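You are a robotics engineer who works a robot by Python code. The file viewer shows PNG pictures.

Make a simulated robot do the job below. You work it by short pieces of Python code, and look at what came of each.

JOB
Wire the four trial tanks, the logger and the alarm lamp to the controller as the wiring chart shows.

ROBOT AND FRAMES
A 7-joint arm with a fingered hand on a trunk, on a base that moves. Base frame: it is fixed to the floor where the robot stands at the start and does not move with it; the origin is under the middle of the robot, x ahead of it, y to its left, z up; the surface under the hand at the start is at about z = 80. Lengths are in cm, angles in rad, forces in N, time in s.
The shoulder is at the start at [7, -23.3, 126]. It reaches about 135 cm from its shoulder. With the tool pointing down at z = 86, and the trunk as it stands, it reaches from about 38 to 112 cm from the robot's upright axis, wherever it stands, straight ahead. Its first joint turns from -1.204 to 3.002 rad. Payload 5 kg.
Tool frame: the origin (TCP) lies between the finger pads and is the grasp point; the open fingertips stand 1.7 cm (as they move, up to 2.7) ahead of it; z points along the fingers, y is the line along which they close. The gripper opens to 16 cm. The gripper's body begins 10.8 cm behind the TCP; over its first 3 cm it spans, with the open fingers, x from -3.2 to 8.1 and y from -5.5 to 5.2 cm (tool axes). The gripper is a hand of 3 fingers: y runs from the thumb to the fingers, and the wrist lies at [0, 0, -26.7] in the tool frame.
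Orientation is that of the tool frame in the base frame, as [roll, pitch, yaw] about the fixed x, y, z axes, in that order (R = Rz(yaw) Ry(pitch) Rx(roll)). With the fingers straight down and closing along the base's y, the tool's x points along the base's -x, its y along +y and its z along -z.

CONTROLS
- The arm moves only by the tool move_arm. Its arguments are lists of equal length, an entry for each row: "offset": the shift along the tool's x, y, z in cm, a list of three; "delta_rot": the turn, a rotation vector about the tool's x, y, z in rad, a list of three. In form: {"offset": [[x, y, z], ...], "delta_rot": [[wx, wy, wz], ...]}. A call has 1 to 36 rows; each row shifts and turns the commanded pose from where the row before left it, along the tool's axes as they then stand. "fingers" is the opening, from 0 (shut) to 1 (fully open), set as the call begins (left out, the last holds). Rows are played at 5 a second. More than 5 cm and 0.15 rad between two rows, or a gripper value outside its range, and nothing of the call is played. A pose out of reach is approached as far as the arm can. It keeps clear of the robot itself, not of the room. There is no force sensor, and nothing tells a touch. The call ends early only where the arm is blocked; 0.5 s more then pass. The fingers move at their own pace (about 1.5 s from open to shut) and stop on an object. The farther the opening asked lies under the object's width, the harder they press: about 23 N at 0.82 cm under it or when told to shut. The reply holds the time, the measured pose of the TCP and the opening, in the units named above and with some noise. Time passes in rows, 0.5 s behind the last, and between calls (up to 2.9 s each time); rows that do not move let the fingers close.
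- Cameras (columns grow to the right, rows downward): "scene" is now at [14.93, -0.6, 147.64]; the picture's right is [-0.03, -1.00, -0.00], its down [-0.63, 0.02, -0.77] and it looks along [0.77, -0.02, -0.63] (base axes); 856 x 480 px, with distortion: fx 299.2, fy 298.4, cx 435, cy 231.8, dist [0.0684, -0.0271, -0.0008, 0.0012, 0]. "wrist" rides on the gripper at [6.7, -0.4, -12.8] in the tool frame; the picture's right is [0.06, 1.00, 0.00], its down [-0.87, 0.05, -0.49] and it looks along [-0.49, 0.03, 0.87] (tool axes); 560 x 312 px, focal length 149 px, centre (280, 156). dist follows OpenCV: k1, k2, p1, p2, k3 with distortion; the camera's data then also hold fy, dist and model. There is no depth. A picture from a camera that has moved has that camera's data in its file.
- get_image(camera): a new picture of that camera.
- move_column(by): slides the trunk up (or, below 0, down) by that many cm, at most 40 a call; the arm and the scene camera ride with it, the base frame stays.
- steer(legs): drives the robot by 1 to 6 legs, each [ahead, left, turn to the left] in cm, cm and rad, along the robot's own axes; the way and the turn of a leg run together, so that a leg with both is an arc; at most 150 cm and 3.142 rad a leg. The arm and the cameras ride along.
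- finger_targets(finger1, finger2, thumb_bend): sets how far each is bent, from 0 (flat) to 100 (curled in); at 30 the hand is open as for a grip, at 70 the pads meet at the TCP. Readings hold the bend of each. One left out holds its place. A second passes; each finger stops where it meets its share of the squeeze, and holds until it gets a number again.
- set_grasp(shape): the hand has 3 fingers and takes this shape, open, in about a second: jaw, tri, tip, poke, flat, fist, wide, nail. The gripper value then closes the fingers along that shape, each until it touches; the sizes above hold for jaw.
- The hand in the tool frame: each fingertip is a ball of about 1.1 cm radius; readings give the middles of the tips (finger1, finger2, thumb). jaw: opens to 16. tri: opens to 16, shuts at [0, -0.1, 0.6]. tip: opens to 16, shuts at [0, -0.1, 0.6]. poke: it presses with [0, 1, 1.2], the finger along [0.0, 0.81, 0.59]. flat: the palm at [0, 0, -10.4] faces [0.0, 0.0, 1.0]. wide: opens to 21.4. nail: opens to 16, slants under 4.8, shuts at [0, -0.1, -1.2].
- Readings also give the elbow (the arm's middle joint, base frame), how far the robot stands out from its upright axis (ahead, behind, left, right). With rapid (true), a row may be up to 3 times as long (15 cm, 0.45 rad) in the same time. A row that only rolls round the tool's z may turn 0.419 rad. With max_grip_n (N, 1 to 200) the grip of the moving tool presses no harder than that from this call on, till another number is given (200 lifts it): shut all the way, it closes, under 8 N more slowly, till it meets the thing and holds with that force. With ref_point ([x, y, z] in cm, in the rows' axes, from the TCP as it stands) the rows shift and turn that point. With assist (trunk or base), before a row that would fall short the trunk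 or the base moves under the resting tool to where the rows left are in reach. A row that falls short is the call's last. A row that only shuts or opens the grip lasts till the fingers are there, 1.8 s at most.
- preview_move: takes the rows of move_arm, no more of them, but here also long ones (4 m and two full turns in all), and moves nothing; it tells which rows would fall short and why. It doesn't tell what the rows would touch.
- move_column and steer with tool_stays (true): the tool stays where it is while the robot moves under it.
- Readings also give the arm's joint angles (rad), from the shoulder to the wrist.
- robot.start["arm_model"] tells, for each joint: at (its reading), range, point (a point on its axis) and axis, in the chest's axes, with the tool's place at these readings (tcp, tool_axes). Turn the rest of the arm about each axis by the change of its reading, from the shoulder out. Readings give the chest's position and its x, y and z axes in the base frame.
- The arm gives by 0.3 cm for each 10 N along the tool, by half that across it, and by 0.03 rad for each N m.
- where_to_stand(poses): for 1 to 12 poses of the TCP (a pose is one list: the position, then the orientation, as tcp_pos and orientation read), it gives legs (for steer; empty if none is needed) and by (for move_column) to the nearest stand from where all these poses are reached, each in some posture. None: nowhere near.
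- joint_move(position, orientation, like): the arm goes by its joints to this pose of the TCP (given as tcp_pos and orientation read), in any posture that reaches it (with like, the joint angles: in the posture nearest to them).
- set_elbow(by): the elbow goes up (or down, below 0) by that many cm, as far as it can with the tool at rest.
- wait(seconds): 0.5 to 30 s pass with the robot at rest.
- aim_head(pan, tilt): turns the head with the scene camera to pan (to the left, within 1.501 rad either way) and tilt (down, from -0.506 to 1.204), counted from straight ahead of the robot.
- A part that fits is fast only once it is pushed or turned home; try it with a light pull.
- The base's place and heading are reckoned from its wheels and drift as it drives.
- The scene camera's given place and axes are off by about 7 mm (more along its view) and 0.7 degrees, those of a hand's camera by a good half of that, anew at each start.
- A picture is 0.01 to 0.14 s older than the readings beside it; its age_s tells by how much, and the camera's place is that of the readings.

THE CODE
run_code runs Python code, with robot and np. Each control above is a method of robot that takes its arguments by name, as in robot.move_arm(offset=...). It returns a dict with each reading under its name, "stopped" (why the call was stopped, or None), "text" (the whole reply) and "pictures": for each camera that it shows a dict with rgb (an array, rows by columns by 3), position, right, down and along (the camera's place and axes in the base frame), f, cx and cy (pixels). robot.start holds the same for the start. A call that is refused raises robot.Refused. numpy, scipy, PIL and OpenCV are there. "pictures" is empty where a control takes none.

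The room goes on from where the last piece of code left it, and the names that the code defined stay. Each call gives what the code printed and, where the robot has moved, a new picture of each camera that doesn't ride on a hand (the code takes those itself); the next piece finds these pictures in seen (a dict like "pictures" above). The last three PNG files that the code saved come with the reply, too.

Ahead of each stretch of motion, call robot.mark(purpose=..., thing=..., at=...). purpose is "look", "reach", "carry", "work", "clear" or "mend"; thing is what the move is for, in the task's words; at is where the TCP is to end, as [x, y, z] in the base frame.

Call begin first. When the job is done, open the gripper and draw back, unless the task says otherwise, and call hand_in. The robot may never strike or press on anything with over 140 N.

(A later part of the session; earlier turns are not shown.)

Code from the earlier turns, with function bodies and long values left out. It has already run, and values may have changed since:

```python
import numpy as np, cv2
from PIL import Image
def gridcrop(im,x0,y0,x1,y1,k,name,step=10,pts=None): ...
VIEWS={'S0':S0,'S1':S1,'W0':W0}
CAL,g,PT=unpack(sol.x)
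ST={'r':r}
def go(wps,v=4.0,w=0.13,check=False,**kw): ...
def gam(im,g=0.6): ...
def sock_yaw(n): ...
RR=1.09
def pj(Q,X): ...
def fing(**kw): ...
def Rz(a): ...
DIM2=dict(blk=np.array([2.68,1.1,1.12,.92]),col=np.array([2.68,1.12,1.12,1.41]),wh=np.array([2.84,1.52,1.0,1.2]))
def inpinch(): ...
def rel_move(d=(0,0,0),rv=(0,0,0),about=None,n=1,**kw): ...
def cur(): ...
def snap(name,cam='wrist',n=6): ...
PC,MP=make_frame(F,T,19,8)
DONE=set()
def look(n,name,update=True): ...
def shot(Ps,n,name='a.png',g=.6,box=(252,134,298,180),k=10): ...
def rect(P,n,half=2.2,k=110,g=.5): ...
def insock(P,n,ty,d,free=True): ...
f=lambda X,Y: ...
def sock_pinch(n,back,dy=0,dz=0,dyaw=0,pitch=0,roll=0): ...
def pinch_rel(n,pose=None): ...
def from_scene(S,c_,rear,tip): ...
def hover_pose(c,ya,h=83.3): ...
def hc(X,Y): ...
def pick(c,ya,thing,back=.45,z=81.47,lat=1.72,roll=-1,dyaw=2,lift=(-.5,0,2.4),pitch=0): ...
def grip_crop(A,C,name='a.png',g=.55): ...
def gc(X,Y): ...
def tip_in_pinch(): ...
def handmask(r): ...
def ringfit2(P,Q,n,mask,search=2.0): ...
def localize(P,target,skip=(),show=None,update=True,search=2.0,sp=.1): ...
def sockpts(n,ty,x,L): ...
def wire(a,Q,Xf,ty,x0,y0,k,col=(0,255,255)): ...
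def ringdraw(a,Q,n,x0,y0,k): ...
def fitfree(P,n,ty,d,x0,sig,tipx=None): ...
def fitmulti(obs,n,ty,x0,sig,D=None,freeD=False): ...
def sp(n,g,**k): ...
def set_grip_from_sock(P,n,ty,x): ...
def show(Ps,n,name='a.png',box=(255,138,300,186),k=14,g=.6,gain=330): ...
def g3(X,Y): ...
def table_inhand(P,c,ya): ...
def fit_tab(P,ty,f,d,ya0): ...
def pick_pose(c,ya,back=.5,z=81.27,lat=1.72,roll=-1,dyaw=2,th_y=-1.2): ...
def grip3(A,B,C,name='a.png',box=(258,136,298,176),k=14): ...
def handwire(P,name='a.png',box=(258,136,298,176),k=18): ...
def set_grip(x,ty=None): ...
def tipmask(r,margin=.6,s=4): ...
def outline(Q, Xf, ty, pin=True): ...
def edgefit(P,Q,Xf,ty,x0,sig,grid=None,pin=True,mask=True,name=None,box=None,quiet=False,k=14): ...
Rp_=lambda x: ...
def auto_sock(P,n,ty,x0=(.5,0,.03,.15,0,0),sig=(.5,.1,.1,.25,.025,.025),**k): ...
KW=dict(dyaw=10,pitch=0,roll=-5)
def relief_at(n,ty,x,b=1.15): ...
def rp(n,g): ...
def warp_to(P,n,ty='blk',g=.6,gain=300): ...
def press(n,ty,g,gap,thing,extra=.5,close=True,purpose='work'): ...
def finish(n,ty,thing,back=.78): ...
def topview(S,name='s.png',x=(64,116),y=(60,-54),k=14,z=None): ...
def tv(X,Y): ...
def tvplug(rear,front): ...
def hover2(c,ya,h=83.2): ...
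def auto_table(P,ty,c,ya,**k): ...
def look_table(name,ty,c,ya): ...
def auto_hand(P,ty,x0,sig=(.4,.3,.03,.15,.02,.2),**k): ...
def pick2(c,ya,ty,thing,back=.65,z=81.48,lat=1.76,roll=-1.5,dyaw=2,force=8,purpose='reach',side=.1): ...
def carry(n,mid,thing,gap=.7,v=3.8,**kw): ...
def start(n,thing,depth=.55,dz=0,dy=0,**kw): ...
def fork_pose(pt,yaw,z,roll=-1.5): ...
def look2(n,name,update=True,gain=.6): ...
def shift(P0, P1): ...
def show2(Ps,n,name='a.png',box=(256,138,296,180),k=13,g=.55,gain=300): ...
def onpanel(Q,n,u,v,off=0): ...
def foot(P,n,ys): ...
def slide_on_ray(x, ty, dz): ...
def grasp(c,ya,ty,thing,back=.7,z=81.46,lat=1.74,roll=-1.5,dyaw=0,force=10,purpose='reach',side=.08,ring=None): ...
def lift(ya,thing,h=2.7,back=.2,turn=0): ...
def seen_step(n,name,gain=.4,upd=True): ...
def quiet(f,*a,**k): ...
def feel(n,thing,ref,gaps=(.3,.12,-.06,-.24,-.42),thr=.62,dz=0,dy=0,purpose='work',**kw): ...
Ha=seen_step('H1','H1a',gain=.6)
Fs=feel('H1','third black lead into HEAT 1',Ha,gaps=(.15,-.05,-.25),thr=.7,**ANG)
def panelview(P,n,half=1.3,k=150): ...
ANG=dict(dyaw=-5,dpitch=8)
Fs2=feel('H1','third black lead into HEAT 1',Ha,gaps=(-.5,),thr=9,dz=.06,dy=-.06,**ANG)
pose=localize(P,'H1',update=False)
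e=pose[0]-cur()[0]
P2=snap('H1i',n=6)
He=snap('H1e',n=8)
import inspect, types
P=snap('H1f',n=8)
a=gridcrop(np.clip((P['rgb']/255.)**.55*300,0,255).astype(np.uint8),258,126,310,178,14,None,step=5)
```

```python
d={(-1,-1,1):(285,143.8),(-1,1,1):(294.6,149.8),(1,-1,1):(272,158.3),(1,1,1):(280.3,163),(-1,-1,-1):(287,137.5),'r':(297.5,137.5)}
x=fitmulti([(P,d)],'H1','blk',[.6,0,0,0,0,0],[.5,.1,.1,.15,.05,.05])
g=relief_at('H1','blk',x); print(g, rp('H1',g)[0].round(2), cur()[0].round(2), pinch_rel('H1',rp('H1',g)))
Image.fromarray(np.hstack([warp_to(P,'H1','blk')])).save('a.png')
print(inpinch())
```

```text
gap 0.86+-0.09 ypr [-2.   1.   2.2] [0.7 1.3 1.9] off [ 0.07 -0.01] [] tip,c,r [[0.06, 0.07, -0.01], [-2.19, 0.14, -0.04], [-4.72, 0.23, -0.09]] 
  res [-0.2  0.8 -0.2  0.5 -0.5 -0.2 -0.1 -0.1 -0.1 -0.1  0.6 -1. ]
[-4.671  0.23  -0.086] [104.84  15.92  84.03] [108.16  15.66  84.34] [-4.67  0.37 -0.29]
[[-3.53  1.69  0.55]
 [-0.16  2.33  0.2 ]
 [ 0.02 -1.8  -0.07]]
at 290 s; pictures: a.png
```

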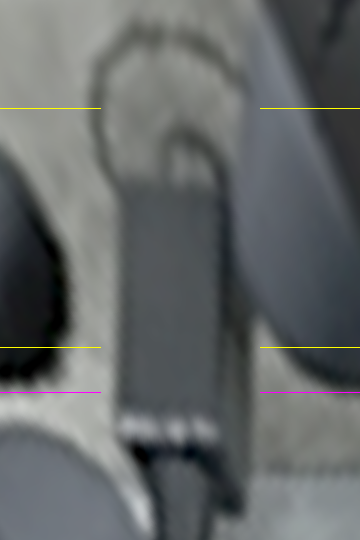

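```python
for k in list(VIEWS)[-60:]:
    r=VIEWS[k].get('r')
    if r: print(k,r['clock'],r['bend'],((np.array(r['fingertips'])-PC)@MP).round(2).tolist())
```

```text
H3i 137.4 [66.0, 62.0, 65.0] [[-3.54, 1.55, 0.61], [-0.36, 2.72, -0.11], [0.17, -2.28, 0.13]]
p0 139.2 [66.0, 62.0, 63.0] [[-3.54, 1.55, 0.61], [-0.36, 2.72, -0.11], [0.21, -2.55, 0.13]]
p1 140.4 [66.0, 74.0, 70.0] [[-3.54, 1.55, 0.61], [0.37, 0.5, 0.61], [-0.02, -1.56, -0.06]]
p2 141.5 [66.0, 73.0, 69.0] [[-3.54, 1.55, 0.61], [0.27, 0.76, 0.62], [-0.19, -1.42, 0.11]]
H3j 145.6 [66.0, 63.0, 66.0] [[-3.54, 1.55, 0.61], [-0.11, 2.42, -0.02], [0.08, -2.22, 0.1]]
Wh2 150.2 [66.0, 66.0, 70.0] [[-3.54, 1.55, 0.61], [0.07, 1.92, -0.03], [-0.18, -1.44, 0.09]]
BHa 158.7 [66.0, 70.0, 70.0] [[-3.54, 1.55, 0.61], [0.12, 1.41, 0.36], [-0.2, -1.4, -0.02]]
BHb 159.6 [66.0, 70.0, 70.0] [[-3.54, 1.55, 0.61], [0.12, 1.41, 0.36], [-0.2, -1.4, -0.02]]
BHc 161.1 [66.0, 75.0, 70.0] [[-3.54, 1.55, 0.61], [0.44, 0.35, 1.01], [-0.16, -1.49, 0.07]]
BHi 163.6 [66.0, 64.0, 70.0] [[-3.54, 1.55, 0.61], [-0.13, 2.27, -0.1], [-0.16, -1.49, 0.07]]
w 163.6 [66.0, 64.0, 70.0] [[-3.54, 1.55, 0.61], [-0.13, 2.27, -0.1], [-0.16, -1.49, 0.07]]
s 242.1 [66.0, 71.0, 68.0] [[-3.54, 1.55, 0.61], [0.28, 1.0, 0.32], [-0.09, -1.68, -0.03]]
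BHm1 165.1 [66.0, 64.0, 70.0] [[-3.54, 1.55, 0.61], [-0.13, 2.27, -0.1], [-0.16, -1.49, 0.07]]
BHm2 169.3 [66.0, 69.0, 70.0] [[-3.54, 1.55, 0.61], [0.09, 1.56, 0.16], [-0.29, -1.37, 0.07]]
BHm3 170.5 [66.0, 69.0, 71.0] [[-3.54, 1.55, 0.61], [0.04, 1.69, 0.24], [-0.29, -1.28, 0.15]]
BHm4 171.5 [66.0, 71.0, 69.0] [[-3.54, 1.55, 0.61], [0.18, 1.3, 0.4], [-0.04, -1.86, -0.01]]
BHm5 171.5 [66.0, 71.0, 69.0] [[-3.54, 1.55, 0.61], [0.18, 1.3, 0.4], [-0.04, -1.86, -0.01]]
BHm6 172.2 [66.0, 70.0, 70.0] [[-3.54, 1.55, 0.61], [0.11, 1.39, 0.4], [-0.14, -1.53, -0.12]]
BHm7 173.1 [66.0, 70.0, 70.0] [[-3.54, 1.55, 0.61], [0.11, 1.39, 0.4], [-0.16, -1.29, -0.13]]
BHm8 174.2 [66.0, 62.0, 64.0] [[-3.54, 1.55, 0.61], [-0.33, 2.67, -0.12], [0.27, -2.55, 0.2]]
BHp0 176.7 [66.0, 71.0, 70.0] [[-3.54, 1.55, 0.61], [0.32, 0.97, 0.23], [-0.27, -1.39, 0.1]]
BHp1 177.8 [66.0, 71.0, 71.0] [[-3.54, 1.55, 0.61], [0.26, 1.16, 0.27], [-0.32, -1.16, 0.01]]
BHp2 178.6 [66.0, 71.0, 71.0] [[-3.54, 1.55, 0.61], [0.29, 1.14, 0.21], [-0.32, -1.16, 0.01]]
BHp3 179.7 [66.0, 72.0, 69.0] [[-3.54, 1.55, 0.61], [0.31, 0.84, 0.25], [-0.19, -1.55, 0.01]]
Wh3 184.0 [66.0, 64.0, 70.0] [[-3.54, 1.55, 0.61], [-0.16, 2.35, -0.05], [-0.13, -1.41, -0.08]]
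g0b 196.1 [66.0, 65.0, 69.0] [[-3.54, 1.55, 0.61], [-0.1, 2.18, 0.02], [-0.17, -1.68, 0.11]]
H2a 205.9 [66.0, 70.0, 69.0] [[-3.54, 1.55, 0.61], [0.14, 1.41, 0.23], [-0.08, -1.78, 0.08]]
H2b 207.8 [66.0, 70.0, 69.0] [[-3.54, 1.55, 0.61], [0.14, 1.41, 0.23], [-0.08, -1.78, 0.08]]
H2c 208.9 [66.0, 69.0, 69.0] [[-3.54, 1.55, 0.61], [0.14, 1.41, 0.23], [-0.1, -1.73, 0.03]]
H2d 209.8 [66.0, 69.0, 69.0] [[-3.54, 1.55, 0.61], [0.14, 1.41, 0.23], [-0.1, -1.73, 0.03]]
H2e 211.1 [66.0, 65.0, 65.0] [[-3.54, 1.55, 0.61], [-0.12, 2.17, 0.0], [0.11, -2.25, 0.13]]
H2p0 213.5 [66.0, 71.0, 70.0] [[-3.54, 1.55, 0.61], [0.39, 0.92, 0.18], [-0.23, -1.39, -0.04]]
H2p1 215.1 [66.0, 71.0, 70.0] [[-3.54, 1.55, 0.61], [0.24, 1.08, 0.24], [-0.26, -1.28, 0.08]]
H2p2 216.0 [66.0, 72.0, 70.0] [[-3.54, 1.55, 0.61], [0.36, 0.89, 0.29], [-0.22, -1.46, 0.04]]
H2p3 216.9 [66.0, 64.0, 65.0] [[-3.54, 1.55, 0.61], [-0.18, 2.39, -0.1], [0.16, -2.27, 0.12]]
H3k 218.9 [66.0, 64.0, 66.0] [[-3.54, 1.55, 0.61], [-0.18, 2.39, -0.1], [0.11, -2.19, 0.11]]
H3p0 220.8 [66.0, 71.0, 70.0] [[-3.54, 1.55, 0.61], [0.31, 1.06, 0.18], [-0.3, -1.28, 0.05]]
H3p1 222.3 [66.0, 71.0, 69.0] [[-3.54, 1.55, 0.61], [0.26, 1.09, 0.3], [-0.29, -1.21, 0.17]]
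H3p2 223.4 [66.0, 71.0, 70.0] [[-3.54, 1.55, 0.61], [0.34, 0.93, 0.26], [-0.25, -1.4, 0.11]]
H3p3 224.5 [66.0, 65.0, 68.0] [[-3.54, 1.55, 0.61], [-0.07, 2.2, -0.06], [-0.09, -1.68, -0.03]]
Wh4 228.9 [66.0, 65.0, 69.0] [[-3.54, 1.55, 0.61], [-0.07, 2.2, -0.06], [-0.09, -1.68, -0.03]]
H1a 285.7 [66.0, 67.0, 72.0] [[-3.54, 1.55, 0.61], [0.04, 1.79, 0.12], [-0.44, -1.14, 0.16]]
H1c 253.2 [66.0, 69.0, 70.0] [[-3.54, 1.55, 0.61], [0.09, 1.55, 0.27], [-0.14, -1.56, -0.03]]
H1d 254.6 [66.0, 71.0, 69.0] [[-3.54, 1.55, 0.61], [0.12, 1.1, 0.46], [-0.15, -1.66, 0.1]]
Wh5 245.5 [66.0, 65.0, 68.0] [[-3.54, 1.55, 0.61], [-0.08, 2.11, -0.05], [-0.09, -1.68, -0.03]]
H1b 252.3 [66.0, 69.0, 70.0] [[-3.54, 1.55, 0.61], [0.09, 1.55, 0.27], [-0.22, -1.45, 0.01]]
Wh6 257.4 [66.0, 66.0, 69.0] [[-3.54, 1.55, 0.61], [0.02, 1.93, -0.0], [-0.15, -1.66, 0.1]]
H1f1 287.7 [66.0, 66.0, 73.0] [[-3.54, 1.55, 0.61], [-0.03, 1.97, 0.04], [-0.53, -0.87, 0.16]]
H1f2 286.8 [66.0, 67.0, 72.0] [[-3.54, 1.55, 0.61], [-0.0, 1.86, 0.1], [-0.44, -1.14, 0.16]]
H1f3 279.5 [66.0, 69.0, 68.0] [[-3.54, 1.55, 0.61], [0.19, 1.46, 0.14], [-0.18, -1.66, 0.11]]
H1f4 265.2 [66.0, 71.0, 70.0] [[-3.54, 1.55, 0.61], [0.2, 1.23, 0.31], [-0.27, -1.38, 0.08]]
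Wh7 267.8 [66.0, 66.0, 69.0] [[-3.54, 1.55, 0.61], [0.03, 1.91, -0.14], [-0.13, -1.66, -0.09]]
Av 273.4 [66.0, 69.0, 69.0] [[-3.54, 1.55, 0.61], [0.12, 1.48, 0.07], [-0.08, -1.58, 0.05]]
Aw 274.7 [66.0, 70.0, 69.0] [[-3.54, 1.55, 0.61], [0.19, 1.22, 0.29], [0.05, -1.94, 0.05]]
Ax 275.5 [66.0, 70.0, 69.0] [[-3.54, 1.55, 0.61], [0.15, 1.38, 0.21], [-0.14, -1.65, 0.07]]
H1e 290.3 [65.0, 65.0, 70.0] [[-3.53, 1.69, 0.55], [-0.16, 2.33, 0.2], [0.02, -1.8, -0.07]]
H1g 284.5 [66.0, 70.0, 70.0] [[-3.54, 1.55, 0.61], [0.13, 1.42, 0.29], [-0.15, -1.57, -0.1]]
H1h 287.7 [66.0, 66.0, 73.0] [[-3.54, 1.55, 0.61], [-0.03, 1.97, 0.04], [-0.53, -0.87, 0.16]]
H1i 289.0 [66.0, 70.0, 69.0] [[-3.54, 1.55, 0.61], [0.06, 1.42, 0.33], [-0.18, -1.52, 0.05]]
H1f 290.3 [65.0, 65.0, 70.0] [[-3.53, 1.69, 0.55], [-0.16, 2.33, 0.2], [0.02, -1.8, -0.07]]
at 290 s; pictures: none, as the robot has not moved
```

```python
ST['cmd']=((cur()[0]+P['true'][0])/2,cur()[1])
g=np.array([-4.62,.2,-.07])
robot.mark(purpose='reach',thing='strain relief of the green heat lead plug in HEAT 1',at=rp('H1',g)[0].round(1).tolist())
go([sock_pinch('H1',2.4,dy=.03,dz=.08,dyaw=4.5,pitch=4,roll=-1),sock_pinch('H1',4.0,dy=.08,dz=-.1,dyaw=8,pitch=1,roll=-3.5),rp('H1',g)+(.5,)],v=.9,w=.08,contact=True,max_grip_n=200)
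P2=snap('H1j',n=8); localize(P2,'H1',update=False); print(pinch_rel('H1'),pinch_rel('H1',P2['true']),inpinch().tolist())
a=gridcrop(np.clip((P2['rgb']/255.)**.55*300,0,255).astype(np.uint8),245,140,297,192,14,None,step=5); ringdraw(a,P2['Q'],'H1',245,140,14)
wire(a,P2['Q'],lambda L:sockpts('H1','blk',x,L),'blk',245,140,14)
Image.fromarray(a).save('a.png'); Image.fromarray(np.hstack([warp_to(p_,'H1','blk') for p_ in (P,P2)])).save('b.png')
```

```text
t 291.9 meas-cmd [ 0.15 -0.07 -0.11] [ 0.1 -0.2  0.4] tcp [104.89  15.89  84.05] tips [[1.49, 2.87, -1.11], [-1.51, 2.14, 0.51], [0.04, -1.72, 0.46]] w 3.52 
rings P1 0.65(0.1,0.0) P3 1.00(0.0,-0.2) H1 0.33(-0.0,0.1) H4 1.00(-0.0,0.1) YH 0.79(0.1,0.2) | seen-cmd [ 0.13 -0.01 -0.15] [-0.  -0.2  0.2]
[-4.62  0.34 -0.27] [-4.49  0.34 -0.41] [[-3.53, 1.69, 0.55], [-0.12, 2.2, 0.02], [-0.04, -1.96, 0.1]]
at 292 s; pictures: scene, a.png, b.png
```

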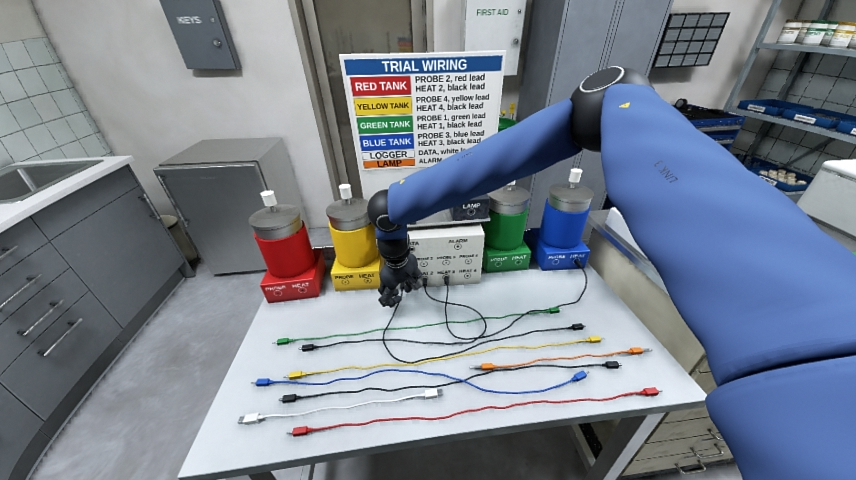

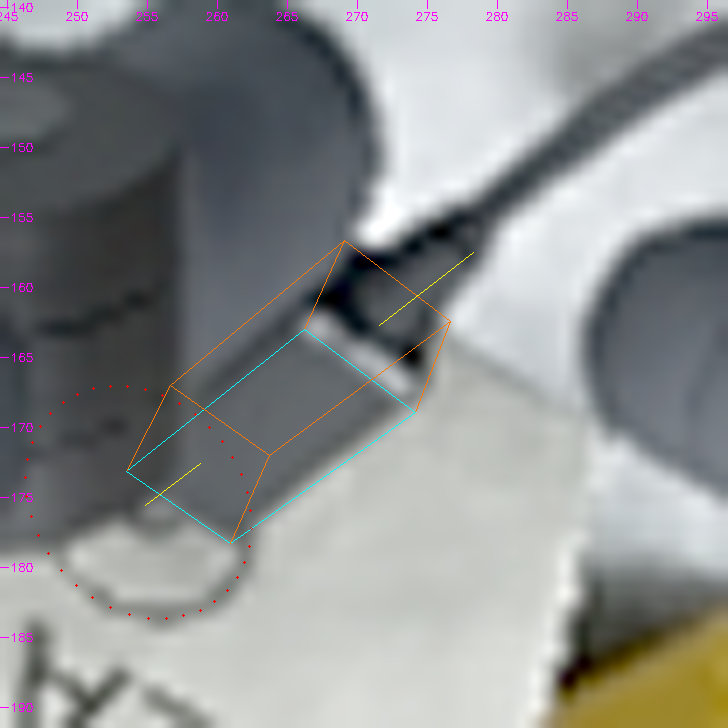

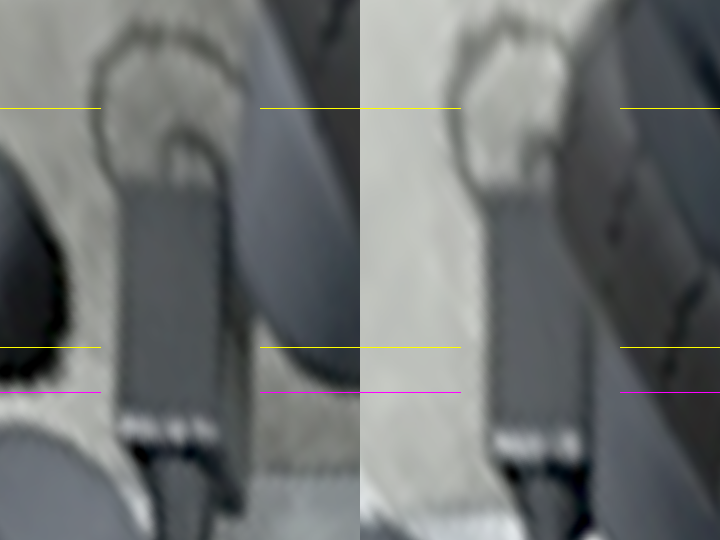

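```python
d2={(-1,-1,1):(266.5,162.5),(-1,1,1):(274.6,167.7),(1,1,1):(262.3,177.8),'r':(278.3,155.3)}
x2=fitmulti([(P2,d2)],'H1','blk',[.8,0,0,0,0,0],[.5,.1,.1,.15,.03,.03]); print(relief_at('H1','blk',x2))
x3=fitmulti([(P,d),(P2,d2)],'H1','blk',[.8,0,0,0,0,0],[.5,.1,.1,.15,.03,.03]); print(relief_at('H1','blk',x3))
```

```text
gap 1.04+-0.13 ypr [-0.7  1.3 -4.4] [0.7 1.7 3. ] off [0.02 0.01] [] tip,c,r [[-0.12, 0.02, 0.01], [-2.37, 0.05, -0.04], [-4.9, 0.08, -0.1]] 
  res [-0.1 -0.2  0.3 -0.3 -0.4 -0.5 -0.1  0.5]
[-4.849  0.082 -0.1  ]
gap 0.87+-0.07 ypr [-1.9  2.1 -0.8] [0.5 1.  1.6] off [ 0.05 -0.  ] [] tip,c,r [[0.05, 0.05, -0.0], [-2.19, 0.13, -0.09], [-4.72, 0.21, -0.18]] 
  res [ 0.   0.4  0.1 -0.3 -0.4 -0.1  0.1 -0.4 -0.5 -0.6  0.5 -1.8 -0.1  0.3 -0.1  0.6 -1.1  0.3  0.1  1.5]
[-4.671  0.208 -0.177]
at 292 s; pictures: none, as the robot has not moved
```

```python
ST['cmd']=(cur()[0]+.6*(P2['true'][0]-cur()[0]),cur()[1]); gp=pinch_rel('H1'); g=np.array([gp[0],gp[1]-.14,gp[2]+.2]); print(g)
J0,J1=press('H1','blk',g,.9,'green heat lead plug in HEAT 1')
Image.fromarray(np.hstack([warp_to(p_,'H1','blk') for p_ in (P2,J0,J1)])).save('b.png')
Image.fromarray(np.hstack([gridcrop(np.clip((p_['rgb']/255.)**.55*300,0,255).astype(np.uint8),245,140,297,192,11,None,step=5) for p_ in (J0,J1)])).save('a.png')
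```

```text
[-4.54  0.2  -0.16]
t 293.2 bend [65.0, 72.0, 70.0] tips [[1.49, 2.87, -1.11], [-1.5, 0.7, 0.33], [-0.05, -1.11, 0.39]] d 2.32 
rings P2 0.62(-0.5,-0.1) P3 1.00(0.1,-0.1) H1 0.31(0.5,0.2) H4 1.00(-0.1,0.1) YH 0.66(0.6,0.2) | seen-cmd [ 0.05 -0.   -0.06] [-0.  -0.   0.2]
t 294.9 meas-cmd [-0.62  0.06  0.1 ] [0.1 0.1 0.5] tcp [106.36  15.56  84.12] tips [[1.49, 2.87, -1.11], [-1.52, 0.79, 0.49], [-0.01, -0.94, 0.38]] w 2.88 
rings H4 1.00(0.0,-0.0) | seen-cmd [-0.18 -0.16 -0.08] [-0.   0.  -0.1]
[[-3.53, 1.69, 0.55], [0.38, 0.96, 0.22], [-0.32, -1.22, 0.09]] [-3.14  0.08 -0.2 ]
at 295 s; pictures: scene, b.png, a.png
```

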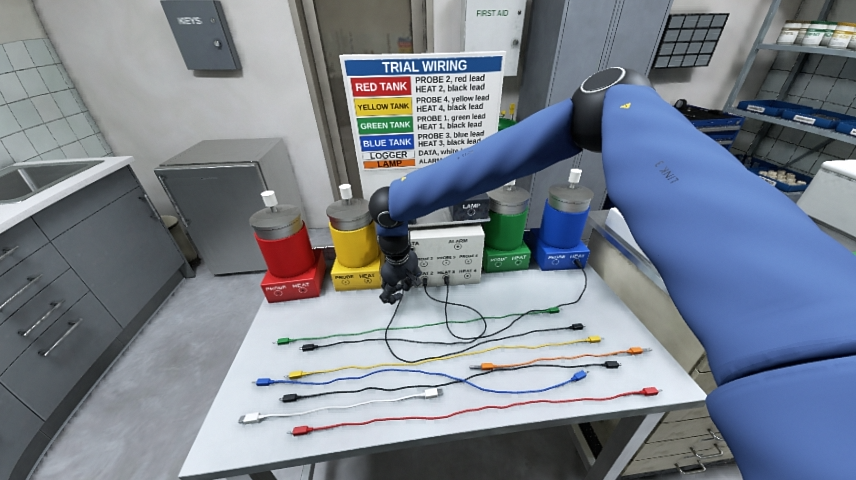

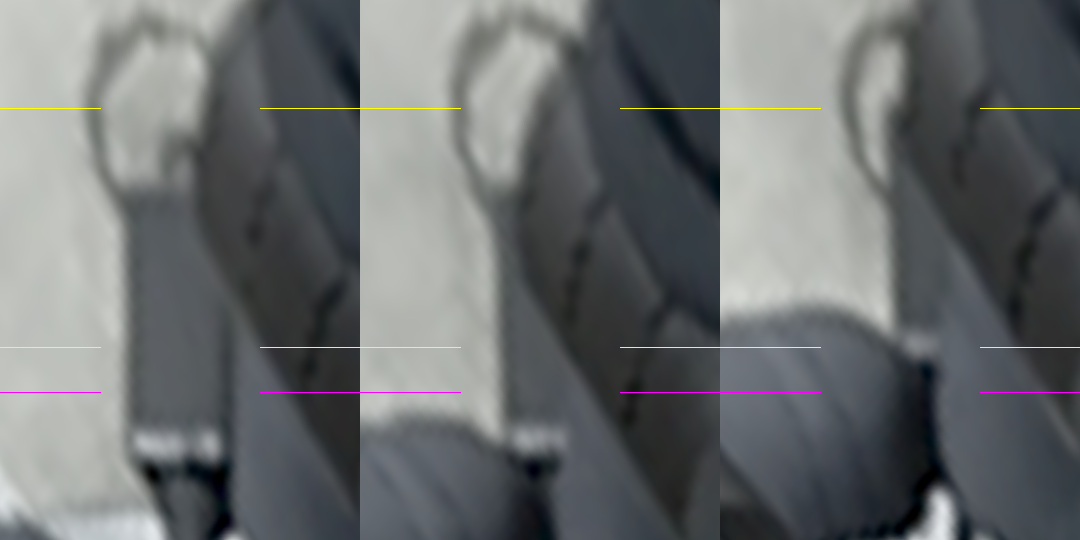

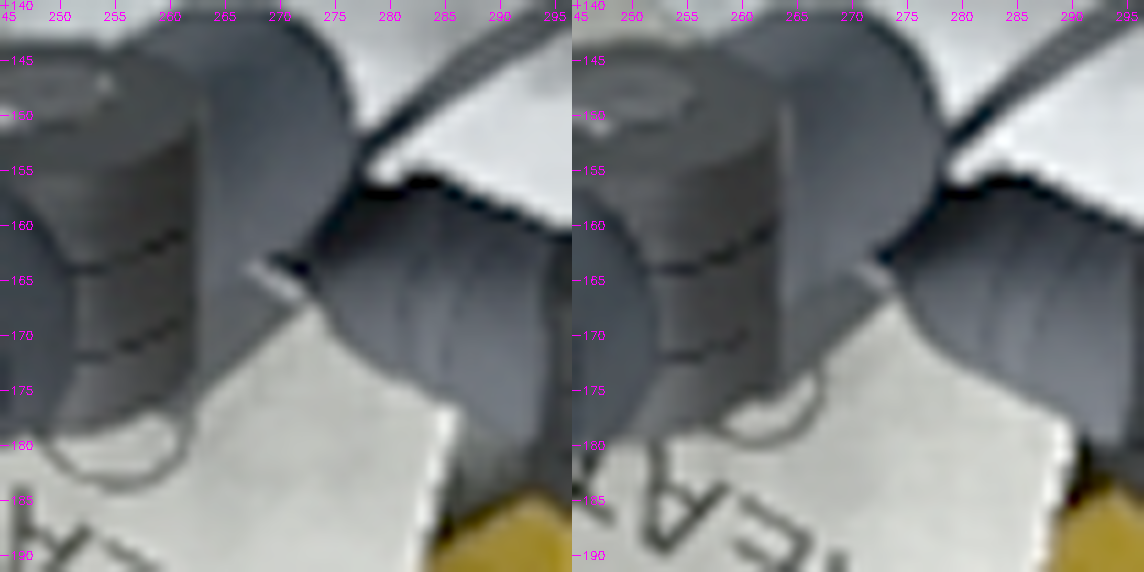

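```python
J2,J3=finish('H1','blk','green heat lead plug in HEAT 1',back=.8)
Image.fromarray(np.hstack([warp_to(p_,'H1','blk') for p_ in (J1,J2,J3)])).save('b.png')
S=snap('S',cam='scene',n=6); topview(S)
```

```text
t 296.0 meas-cmd [ 0.26 -0.15 -0.01] [ 0.1 -0.2  0.2] tcp [105.56  15.6   84.12] tips [[1.49, 2.87, -1.11], [-1.57, 0.86, 0.27], [-0.01, -0.91, 0.19]] w 2.79 
rings P1 0.66(-0.0,0.2) P3 1.00(0.0,-0.1) H4 1.00(-0.0,0.1) | seen-cmd [ 0.14 -0.03 -0.04] [ 0.  -0.1  0.1]
t 296.9 bend [66.0, 65.0, 69.0] tips [[1.49, 2.87, -1.11], [-1.47, 2.07, 0.58], [-0.07, -1.3, 0.46]] d 3.65 
rings P1 0.72(0.1,0.2) P3 1.00(0.1,-0.2) H1 0.34(-0.2,0.2) H4 1.00(-0.1,0.1) | seen-cmd [ 0.03 -0.02 -0.08] [-0.  -0.1 -0.1]
at 297 s; pictures: scene, b.png, s.png
```

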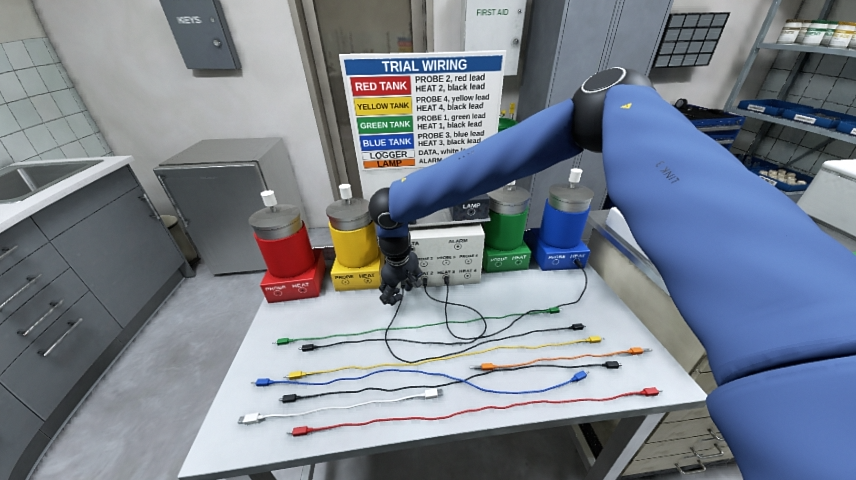

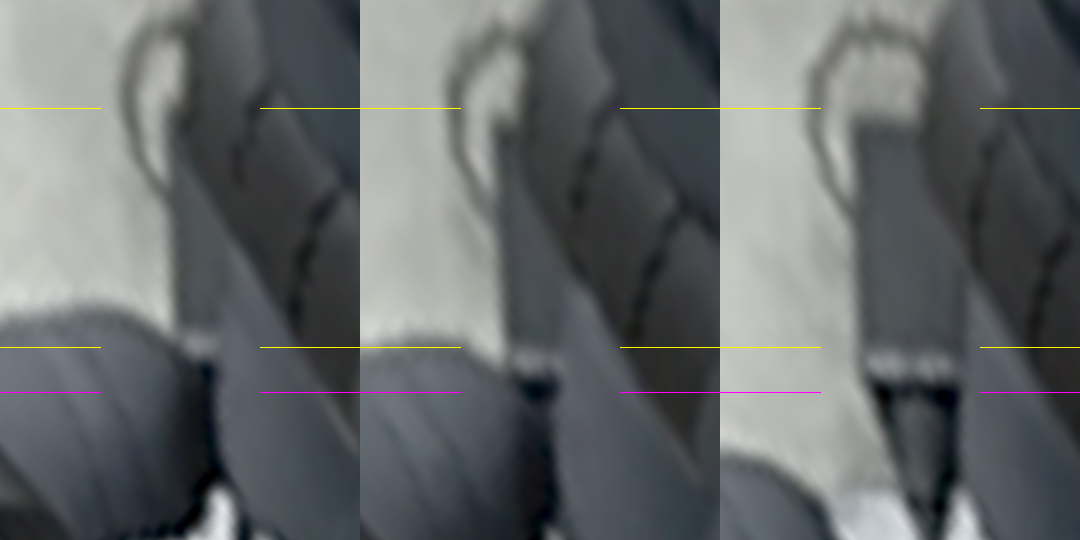

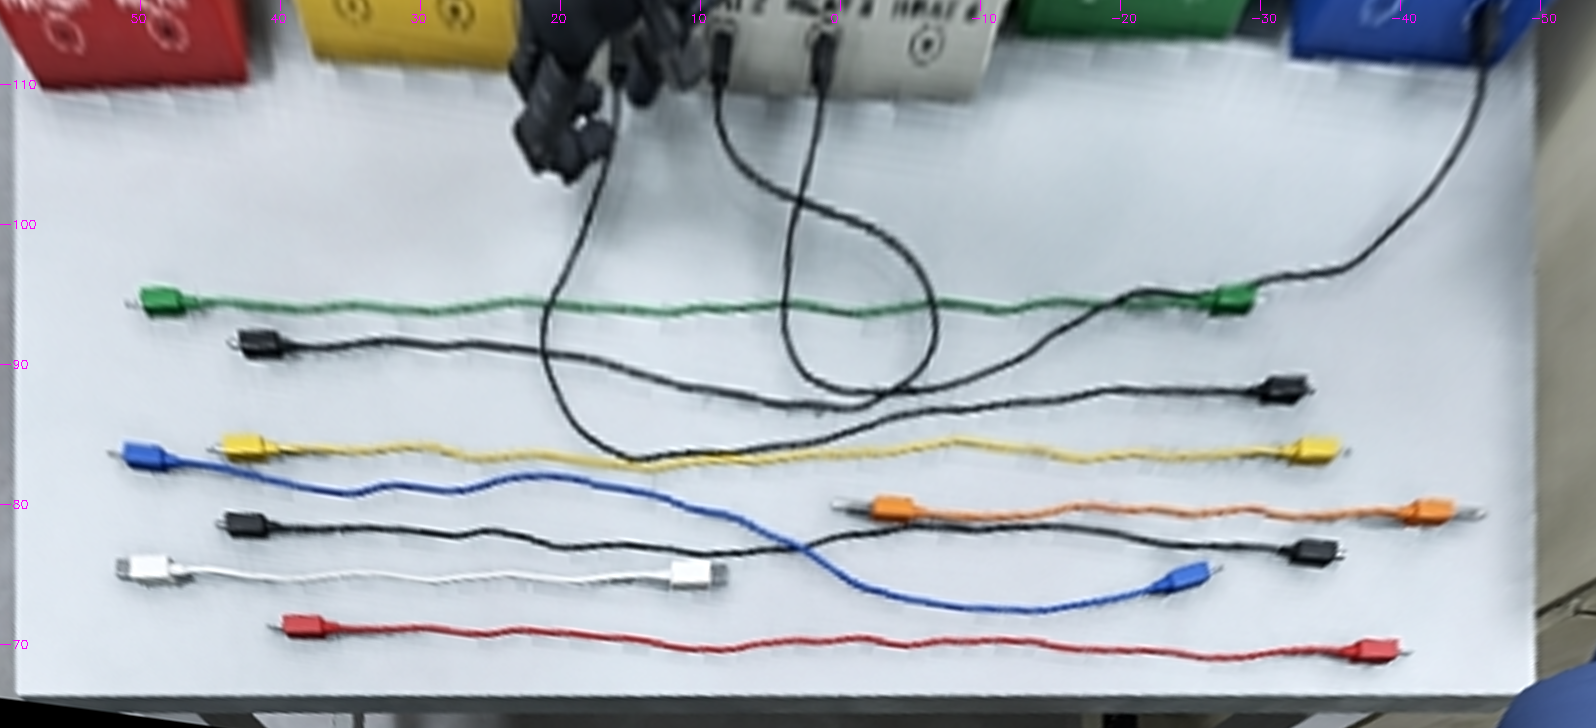

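```python
ims=[warp_to(VIEWS[k],n,'blk') for k,n in (('H2p1','H2'),('H2p3','H2'),('H3p1','H3'),('H3p3','H3'))]+[warp_to(J3,'H1','blk')]
Image.fromarray(np.hstack(ims)).save('b.png')
Image.fromarray(np.hstack([warp_to(J3,n,'blk') for n in ('H1','H2','H3')])).save('a.png')
for k,n in (('H2p1','H2'),('H2p2','H2'),('H3p1','H3'),('H3p2','H3'),('H1p1','H1'),('H1p2','H1')): print(k,pinch_rel(n,VIEWS[k]['cmd']),pinch_rel(n,VIEWS[k]['true']))
```

```text
H2p1 [-3.12  0.08 -0.2 ] [-3.61  0.2  -0.29]
H2p2 [-3.87  0.08 -0.2 ] [-3.89  0.22 -0.27]
H3p1 [-3.2   0.08 -0.2 ] [-3.6   0.13 -0.42]
H3p2 [-4.    0.08 -0.2 ] [-3.92  0.12 -0.24]
H1p1 [-3.14  0.08 -0.2 ] [-3.31 -0.09 -0.28]
H1p2 [-3.94  0.08 -0.2 ] [-3.8   0.05 -0.24]
at 297 s; pictures: b.png, a.png
```

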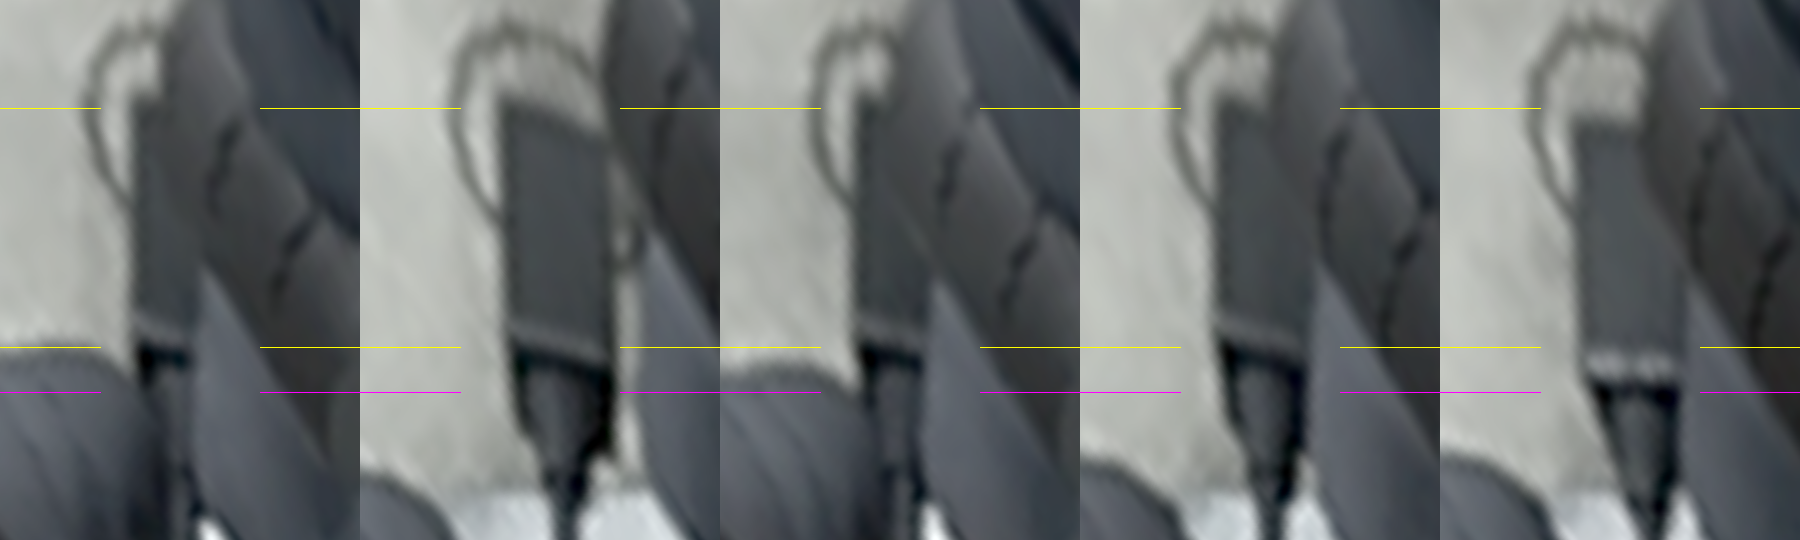

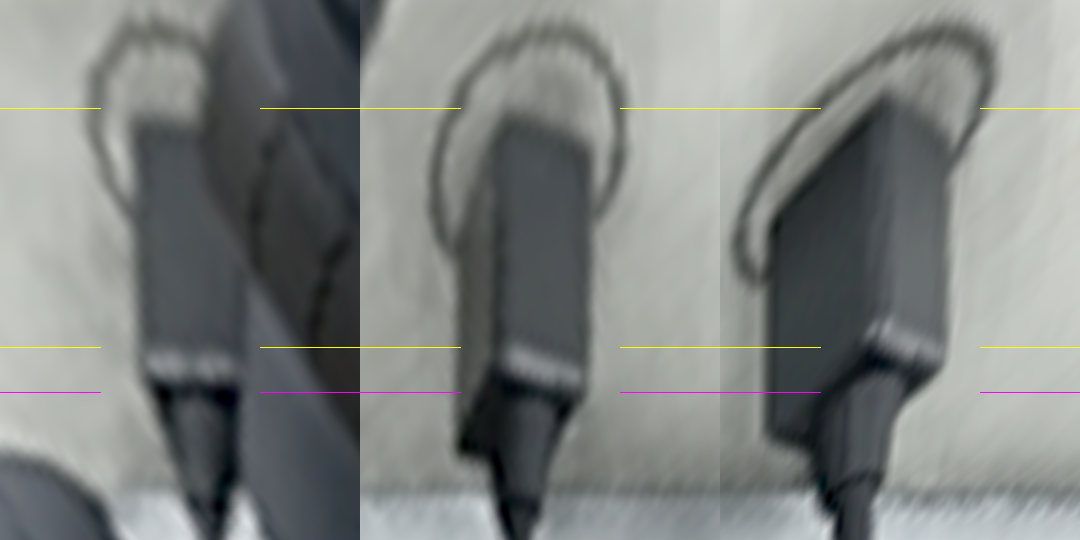

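```python
J4=snap('H1p4',n=16); D0=set(DONE); DONE.clear(); localize(J4,'H1',update=False,search=3); DONE.update(D0)
ims=[]
for n in ('H1','H2','H3'):
    c=pj(J4['Q'],PT[n]+[-1.6,0,0])[0].round().astype(int); box=(c[0]-22,c[1]-25,c[0]+22,c[1]+25)
    a=gridcrop(np.clip((J4['rgb']/255.)**.55*300,0,255).astype(np.uint8),*box,14,None,step=5); ringdraw(a,J4['Q'],n,box[0],box[1],14); ims.append(a); print(box)
Image.fromarray(np.hstack(ims)).save('a.png')
```

```text
rings P1 0.74(0.2,0.2) P3 1.00(0.1,-0.1) H1 0.34(-0.1,0.2) H2 0.62(-0.3,0.0) H4 1.00(-0.1,0.0) | seen-cmd [ 0.03 -0.   -0.02] [-0.  -0.1 -0.1]
(np.int64(244), np.int64(143), np.int64(288), np.int64(193))
(np.int64(187), np.int64(106), np.int64(231), np.int64(156))
(np.int64(112), np.int64(58), np.int64(156), np.int64(108))
at 297 s; pictures: a.png
```

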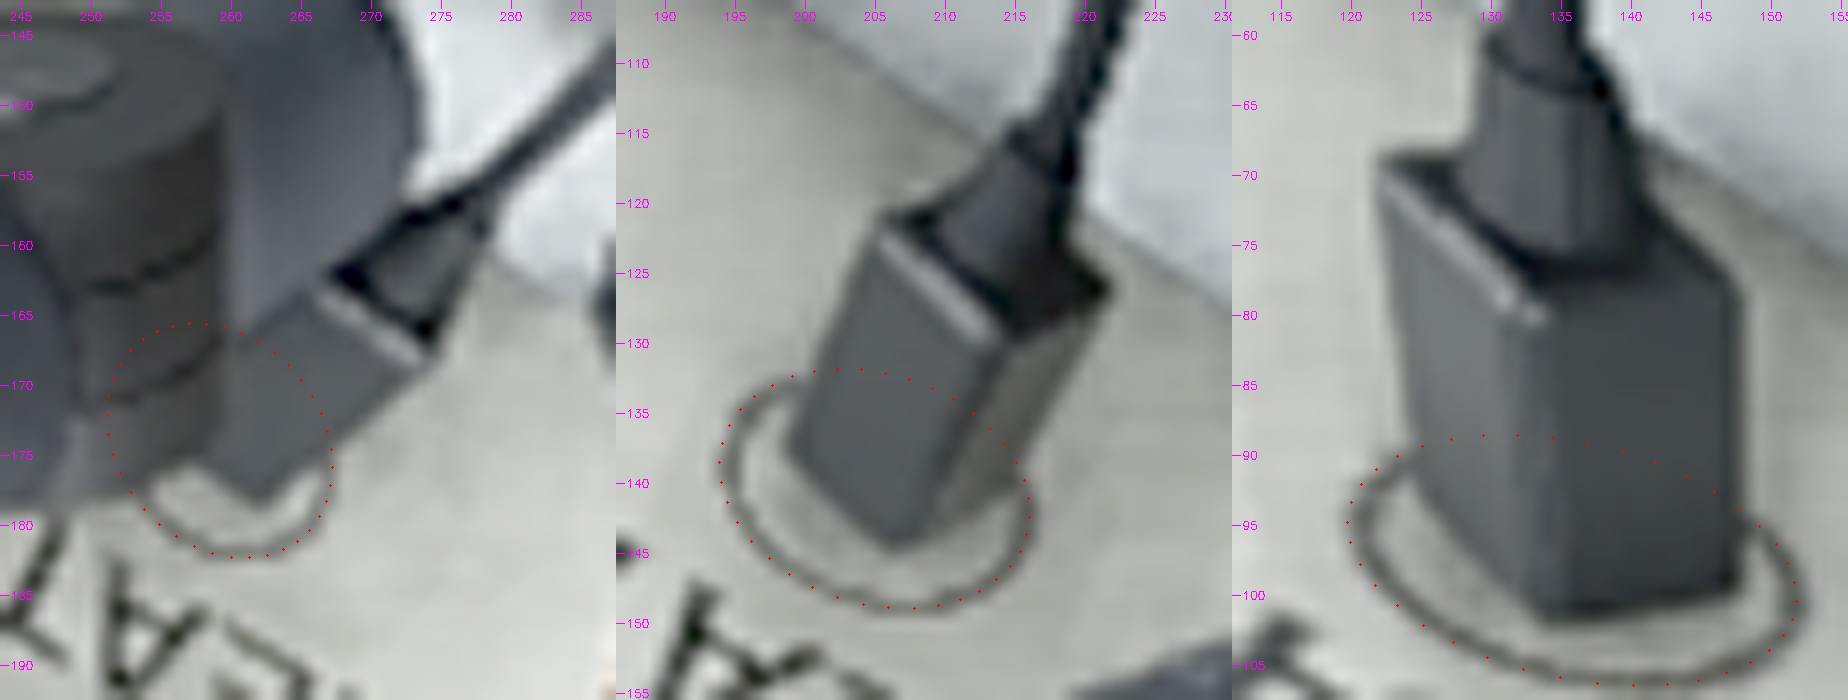

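```python
obs={'H1':{(-1,-1,1):(266.3,163.3),(-1,1,1):(274.2,168.5),(1,1,1):(262,179),'r':(278.2,157.3)},
'H2':{(-1,-1,1):(205.2,122.3),(-1,1,1):(213.8,130.2),(1,1,1):(206.3,145),(1,-1,1):(198.3,137.5),(-1,1,-1):(222,126.3),'r':(217.3,115.8)},
'H3':{(-1,-1,1):(121.8,70),(-1,1,1):(133.3,80.3),(1,1,1):(134,102.5),(1,-1,1):(124.3,92.5),(-1,1,-1):(148,77.5),(1,1,-1):(148,100),'r':(134,61.5)}}
for n in obs: print(n); fitmulti([(J4,obs[n])],n,'blk',[0,0,0,0,0,0],[.5,.03,.015,.5,.03,.015])
```

```text
H1
gap 0.17+-0.06 ypr [0.7 0.6 4.1] [0.6 0.8 2.8] off [-0.01 -0.  ] [] tip,c,r [[0.75, 0.0, 0.01], [-1.5, -0.03, -0.01], [-4.03, -0.06, -0.04]] 
  res [-0.1 -0.2  0.2  0.4  0.2 -0.2 -0.2  0.1]
H2
gap 0.22+-0.05 ypr [-1.6 -0.1 13.5] [0.5 0.7 1.7] off [ 0.01 -0.  ] [] tip,c,r [[0.7, -0.01, -0.0], [-1.55, 0.05, 0.0], [-4.07, 0.13, 0.01]] 
  res [-0.1 -0.5  0.1  0.2  0.   0.1  0.1  0.1 -0.6 -0.1  0.2  0.1]
H3
gap 0.10+-0.04 ypr [-3.1 -1.4 13.9] [0.4 0.5 1.2] off [-0.02  0.01] [] tip,c,r [[0.82, -0.07, -0.01], [-1.42, 0.05, 0.04], [-3.95, 0.19, 0.1]] 
  res [ 0.5 -0.8  0.1 -0.2  0.9  0.   0.9  0.8 -1.2  0.6 -1.5 -0.3  0.4 -0.2]
at 297 s; pictures: none, as the robot has not moved
```

```python
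ks=['H2p3','H3p3','H1b','H1f4','H1g','H1f','H1j','H1p4']
ims=[]
D0=set(DONE); DONE.clear()
for k in ks:
    Pk=VIEWS[k]
    if 'Q' not in Pk: quiet(localize,Pk,'H2',update=False)
    a=warp_to(Pk,'H2','blk')[:,60:300].copy(); cv2.putText(a,k,(5,530),0,.7,(255,0,0),2)
    # ring overlay
    M=Rz(np.degrees(sock_yaw('H2'))); o=np.array(Pk['Q']['position'])
    for th in np.linspace(0,6.283,40):
        X=PT['H2']+RR*(np.cos(th)*M[:,1]+np.sin(th)*np.array([0,0,1.])); Y=o+(X-o)*(PT['H2'][2]+.5-o[2])/(X[2]-o[2]); q=(Y-PT['H2'])@M
        cv2.circle(a,(int((2-q[1])*90)-60,int((1.2-q[0])*90)),1,(255,0,0),-1)
    print(k,((o-PT['H2'])@M).round(1)); ims.append(a)
DONE.update(D0)
Image.fromarray(np.hstack(ims)).save('a.png')
```

```text
H2p3 [-14.4  -4.2  10.4]
H3p3 [-14.4 -11.3  10.5]
H1b [-13.2   1.7  10.6]
H1f4 [-13.3   2.7  11.1]
H1g [-12.6   2.5  10.9]
H1f [-13.    3.1   9.7]
H1j [-14.9   2.9  10.2]
H1p4 [-14.3   2.7  10.3]
at 297 s; pictures: a.png
```

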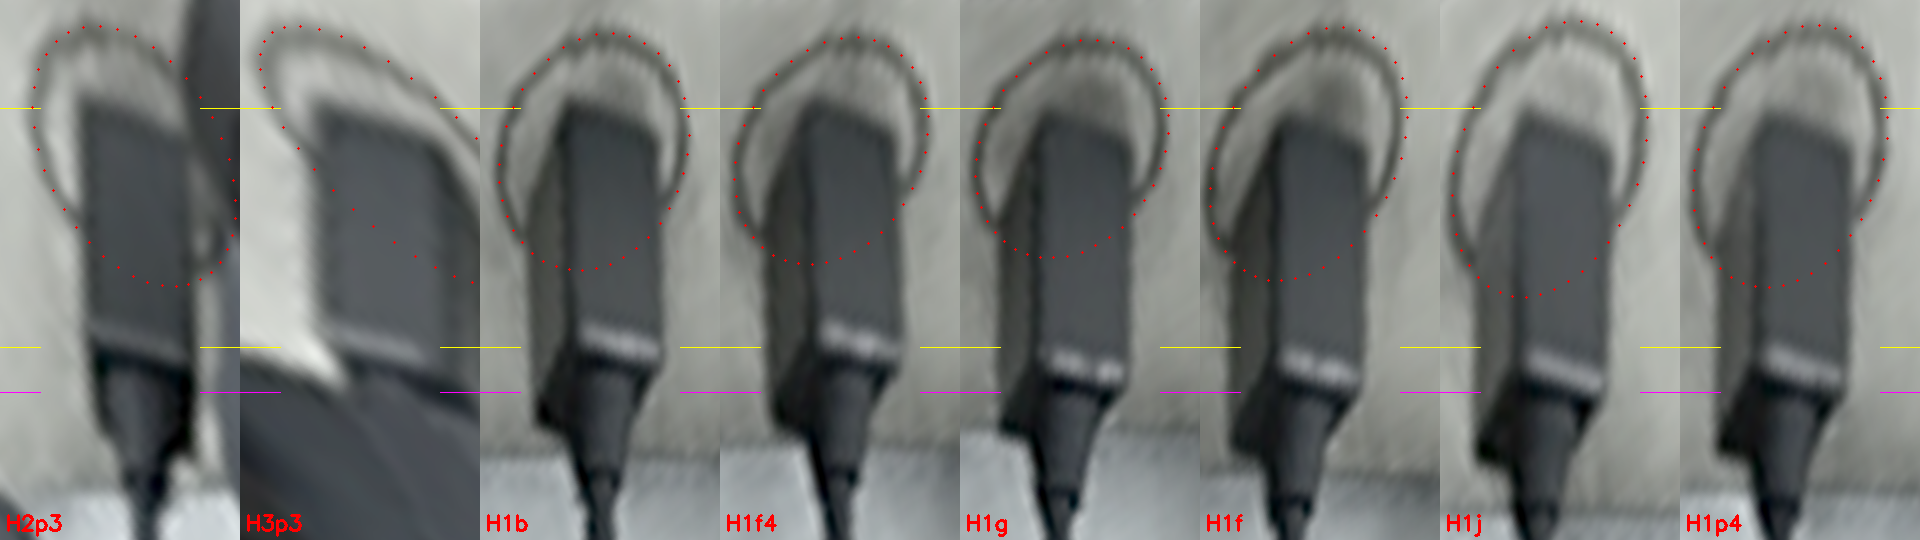

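```python
gp=pinch_rel('H1'); print(gp); g=np.array([gp[0],gp[1]-.14,gp[2]+.2])
robot.mark(purpose='work',thing='press green heat lead plug home in HEAT 1',at=rp('H1',[-2.98,-.04,.08])[0].round(1).tolist())
fing(finger2=72,thumb_bend=71)
K0=snap('H1q0',n=8)
go([rp('H1',[g[0]+.25,-.04,.06]),rp('H1',[-2.98,-.04,.08])],v=.28,contact=True,max_grip_n=200)
K1=snap('H1q1',n=12)
def loc_all(P,n,search=4,**k):
    D0=set(DONE); DONE.clear()
    try: return localize(P,n,search=search,**k)
    finally: DONE.update(D0)
for p_ in (K0,K1,J1): loc_all(p_,'H1',update=False,sp=.25); print(pinch_rel('H1',p_['true']))
def warp2(P,n,ty,label='',crop=(60,300)):
    a=warp_to(P,n,ty); M=Rz(np.degrees(sock_yaw(n))); o=np.array(P['Q']['position'])
    for th in np.linspace(0,6.283,40):
        X=PT[n]+RR*(np.cos(th)*M[:,1]+np.sin(th)*np.array([0,0,1.])); Y=o+(X-o)*(PT[n][2]+DIM2[ty][2]/2-o[2])/(X[2]-o[2]); q=(Y-PT[n])@M
        cv2.circle(a,(int((2-q[1])*90),int((1.2-q[0])*90)),1,(255,0,0),-1)
    a=a[:,crop[0]:crop[1]].copy(); cv2.putText(a,label,(5,530),0,.7,(255,0,0),2); return a
Image.fromarray(np.hstack([warp2(p_,'H1','blk',l) for p_,l in ((J1,'J1'),(J4,'J4'),(K0,'K0'),(K1,'K1'))])).save('b.png')
```

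```text
[-3.91  0.06 -0.28]
t 298.2 bend [66.0, 71.0, 70.0] tips [[1.49, 2.87, -1.11], [-1.46, 0.78, 0.49], [-0.03, -1.07, 0.42]] d 2.34 
t 299.5 meas-cmd [-0.54  0.02  0.07] [0.1 0.2 0.5] tcp [106.52  15.57  84.2 ] tips [[1.49, 2.87, -1.11], [-1.51, 1.0, 0.42], [-0.02, -0.98, 0.37]] w 2.81 
rings P1 0.68(0.0,0.4) P3 1.00(0.0,-0.1) H4 1.00(-0.1,0.1) | seen-cmd [-0.04  0.07 -0.01] [-0.  -0.1  0.1]
[-3.95  0.13 -0.29]
rings H4 1.00(0.0,-0.0) | seen-cmd [-0.25 -0.16 -0.14] [ 0.  0. -0.]
[-3.22 -0.07 -0.26]
rings H4 1.00(0.0,-0.0) | seen-cmd [-0.22 -0.15 -0.07] [-0.  0. -0.]
[-3.35 -0.08 -0.27]
at 300 s; pictures: scene, b.png
```

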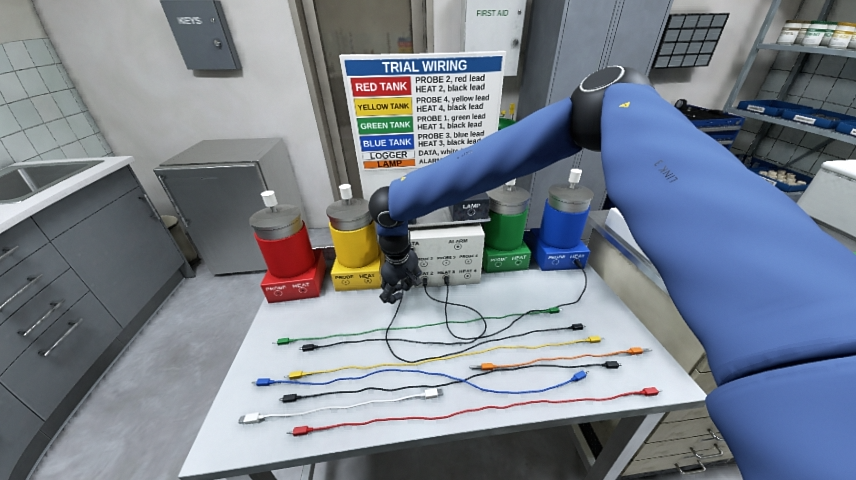

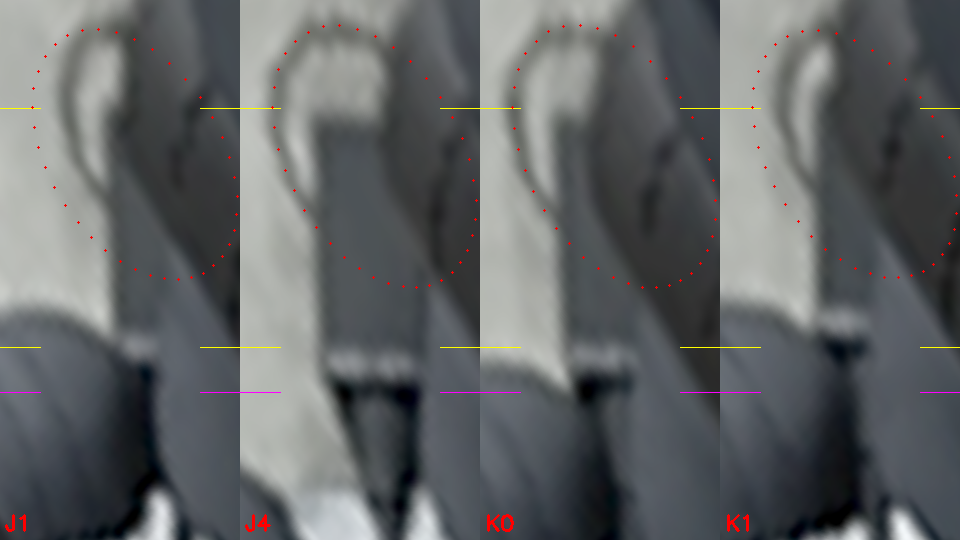

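```python
KW_=dict(KW)
J2,J3=finish('H1','blk','green heat lead plug in HEAT 1',back=.8)
loc_all(J2,'H1',update=False); loc_all(J3,'H1',update=False)
Image.fromarray(np.hstack([warp2(p_,n,'blk',l) for p_,n,l in ((J4,'H1','before'),(K1,'H1','K1'),(J2,'H1','pull'),(J3,'H1','open'),(J3,'H2','H2'),(J3,'H3','H3'),(VIEWS['H2p3'],'H2','H2p3'),(VIEWS['H3p3'],'H3','H3p3'))])).save('b.png')
```

```text
t 300.6 meas-cmd [-0.04  0.09  0.12] [0.1 0.  0.3] tcp [105.72  15.61  84.2 ] tips [[1.53, 2.75, -1.06], [-1.44, 0.69, 0.41], [0.01, -1.14, 0.48]] w 3.15 
rings P1 0.70(0.0,0.5) P3 1.00(0.1,-0.1) H4 1.00(-0.1,0.0) | seen-cmd [-0.04  0.12  0.07] [-0.1 -0.   0. ]
t 301.5 bend [66.0, 65.0, 69.0] tips [[1.53, 2.75, -1.06], [-1.53, 2.02, 0.71], [0.0, -1.38, 0.52]] d 3.73 
rings P3 0.90(0.0,0.0) H4 1.00(-0.0,-0.0) | seen-cmd [-0.01 -0.03  0.03] [-0.2  0.  -0. ]
rings P1 0.70(0.2,0.5) P3 1.00(0.1,-0.1) H2 0.60(-0.4,0.2) H4 1.00(-0.1,0.0) | seen-cmd [-0.02  0.12  0.07] [-0.1 -0.1 -0. ]
rings P3 0.90(0.1,-0.0) H1 0.28(0.0,0.5) H4 1.00(-0.1,0.0) | seen-cmd [ 0.02 -0.01  0.03] [-0.2 -0.1 -0.1]
at 302 s; pictures: scene, b.png
```

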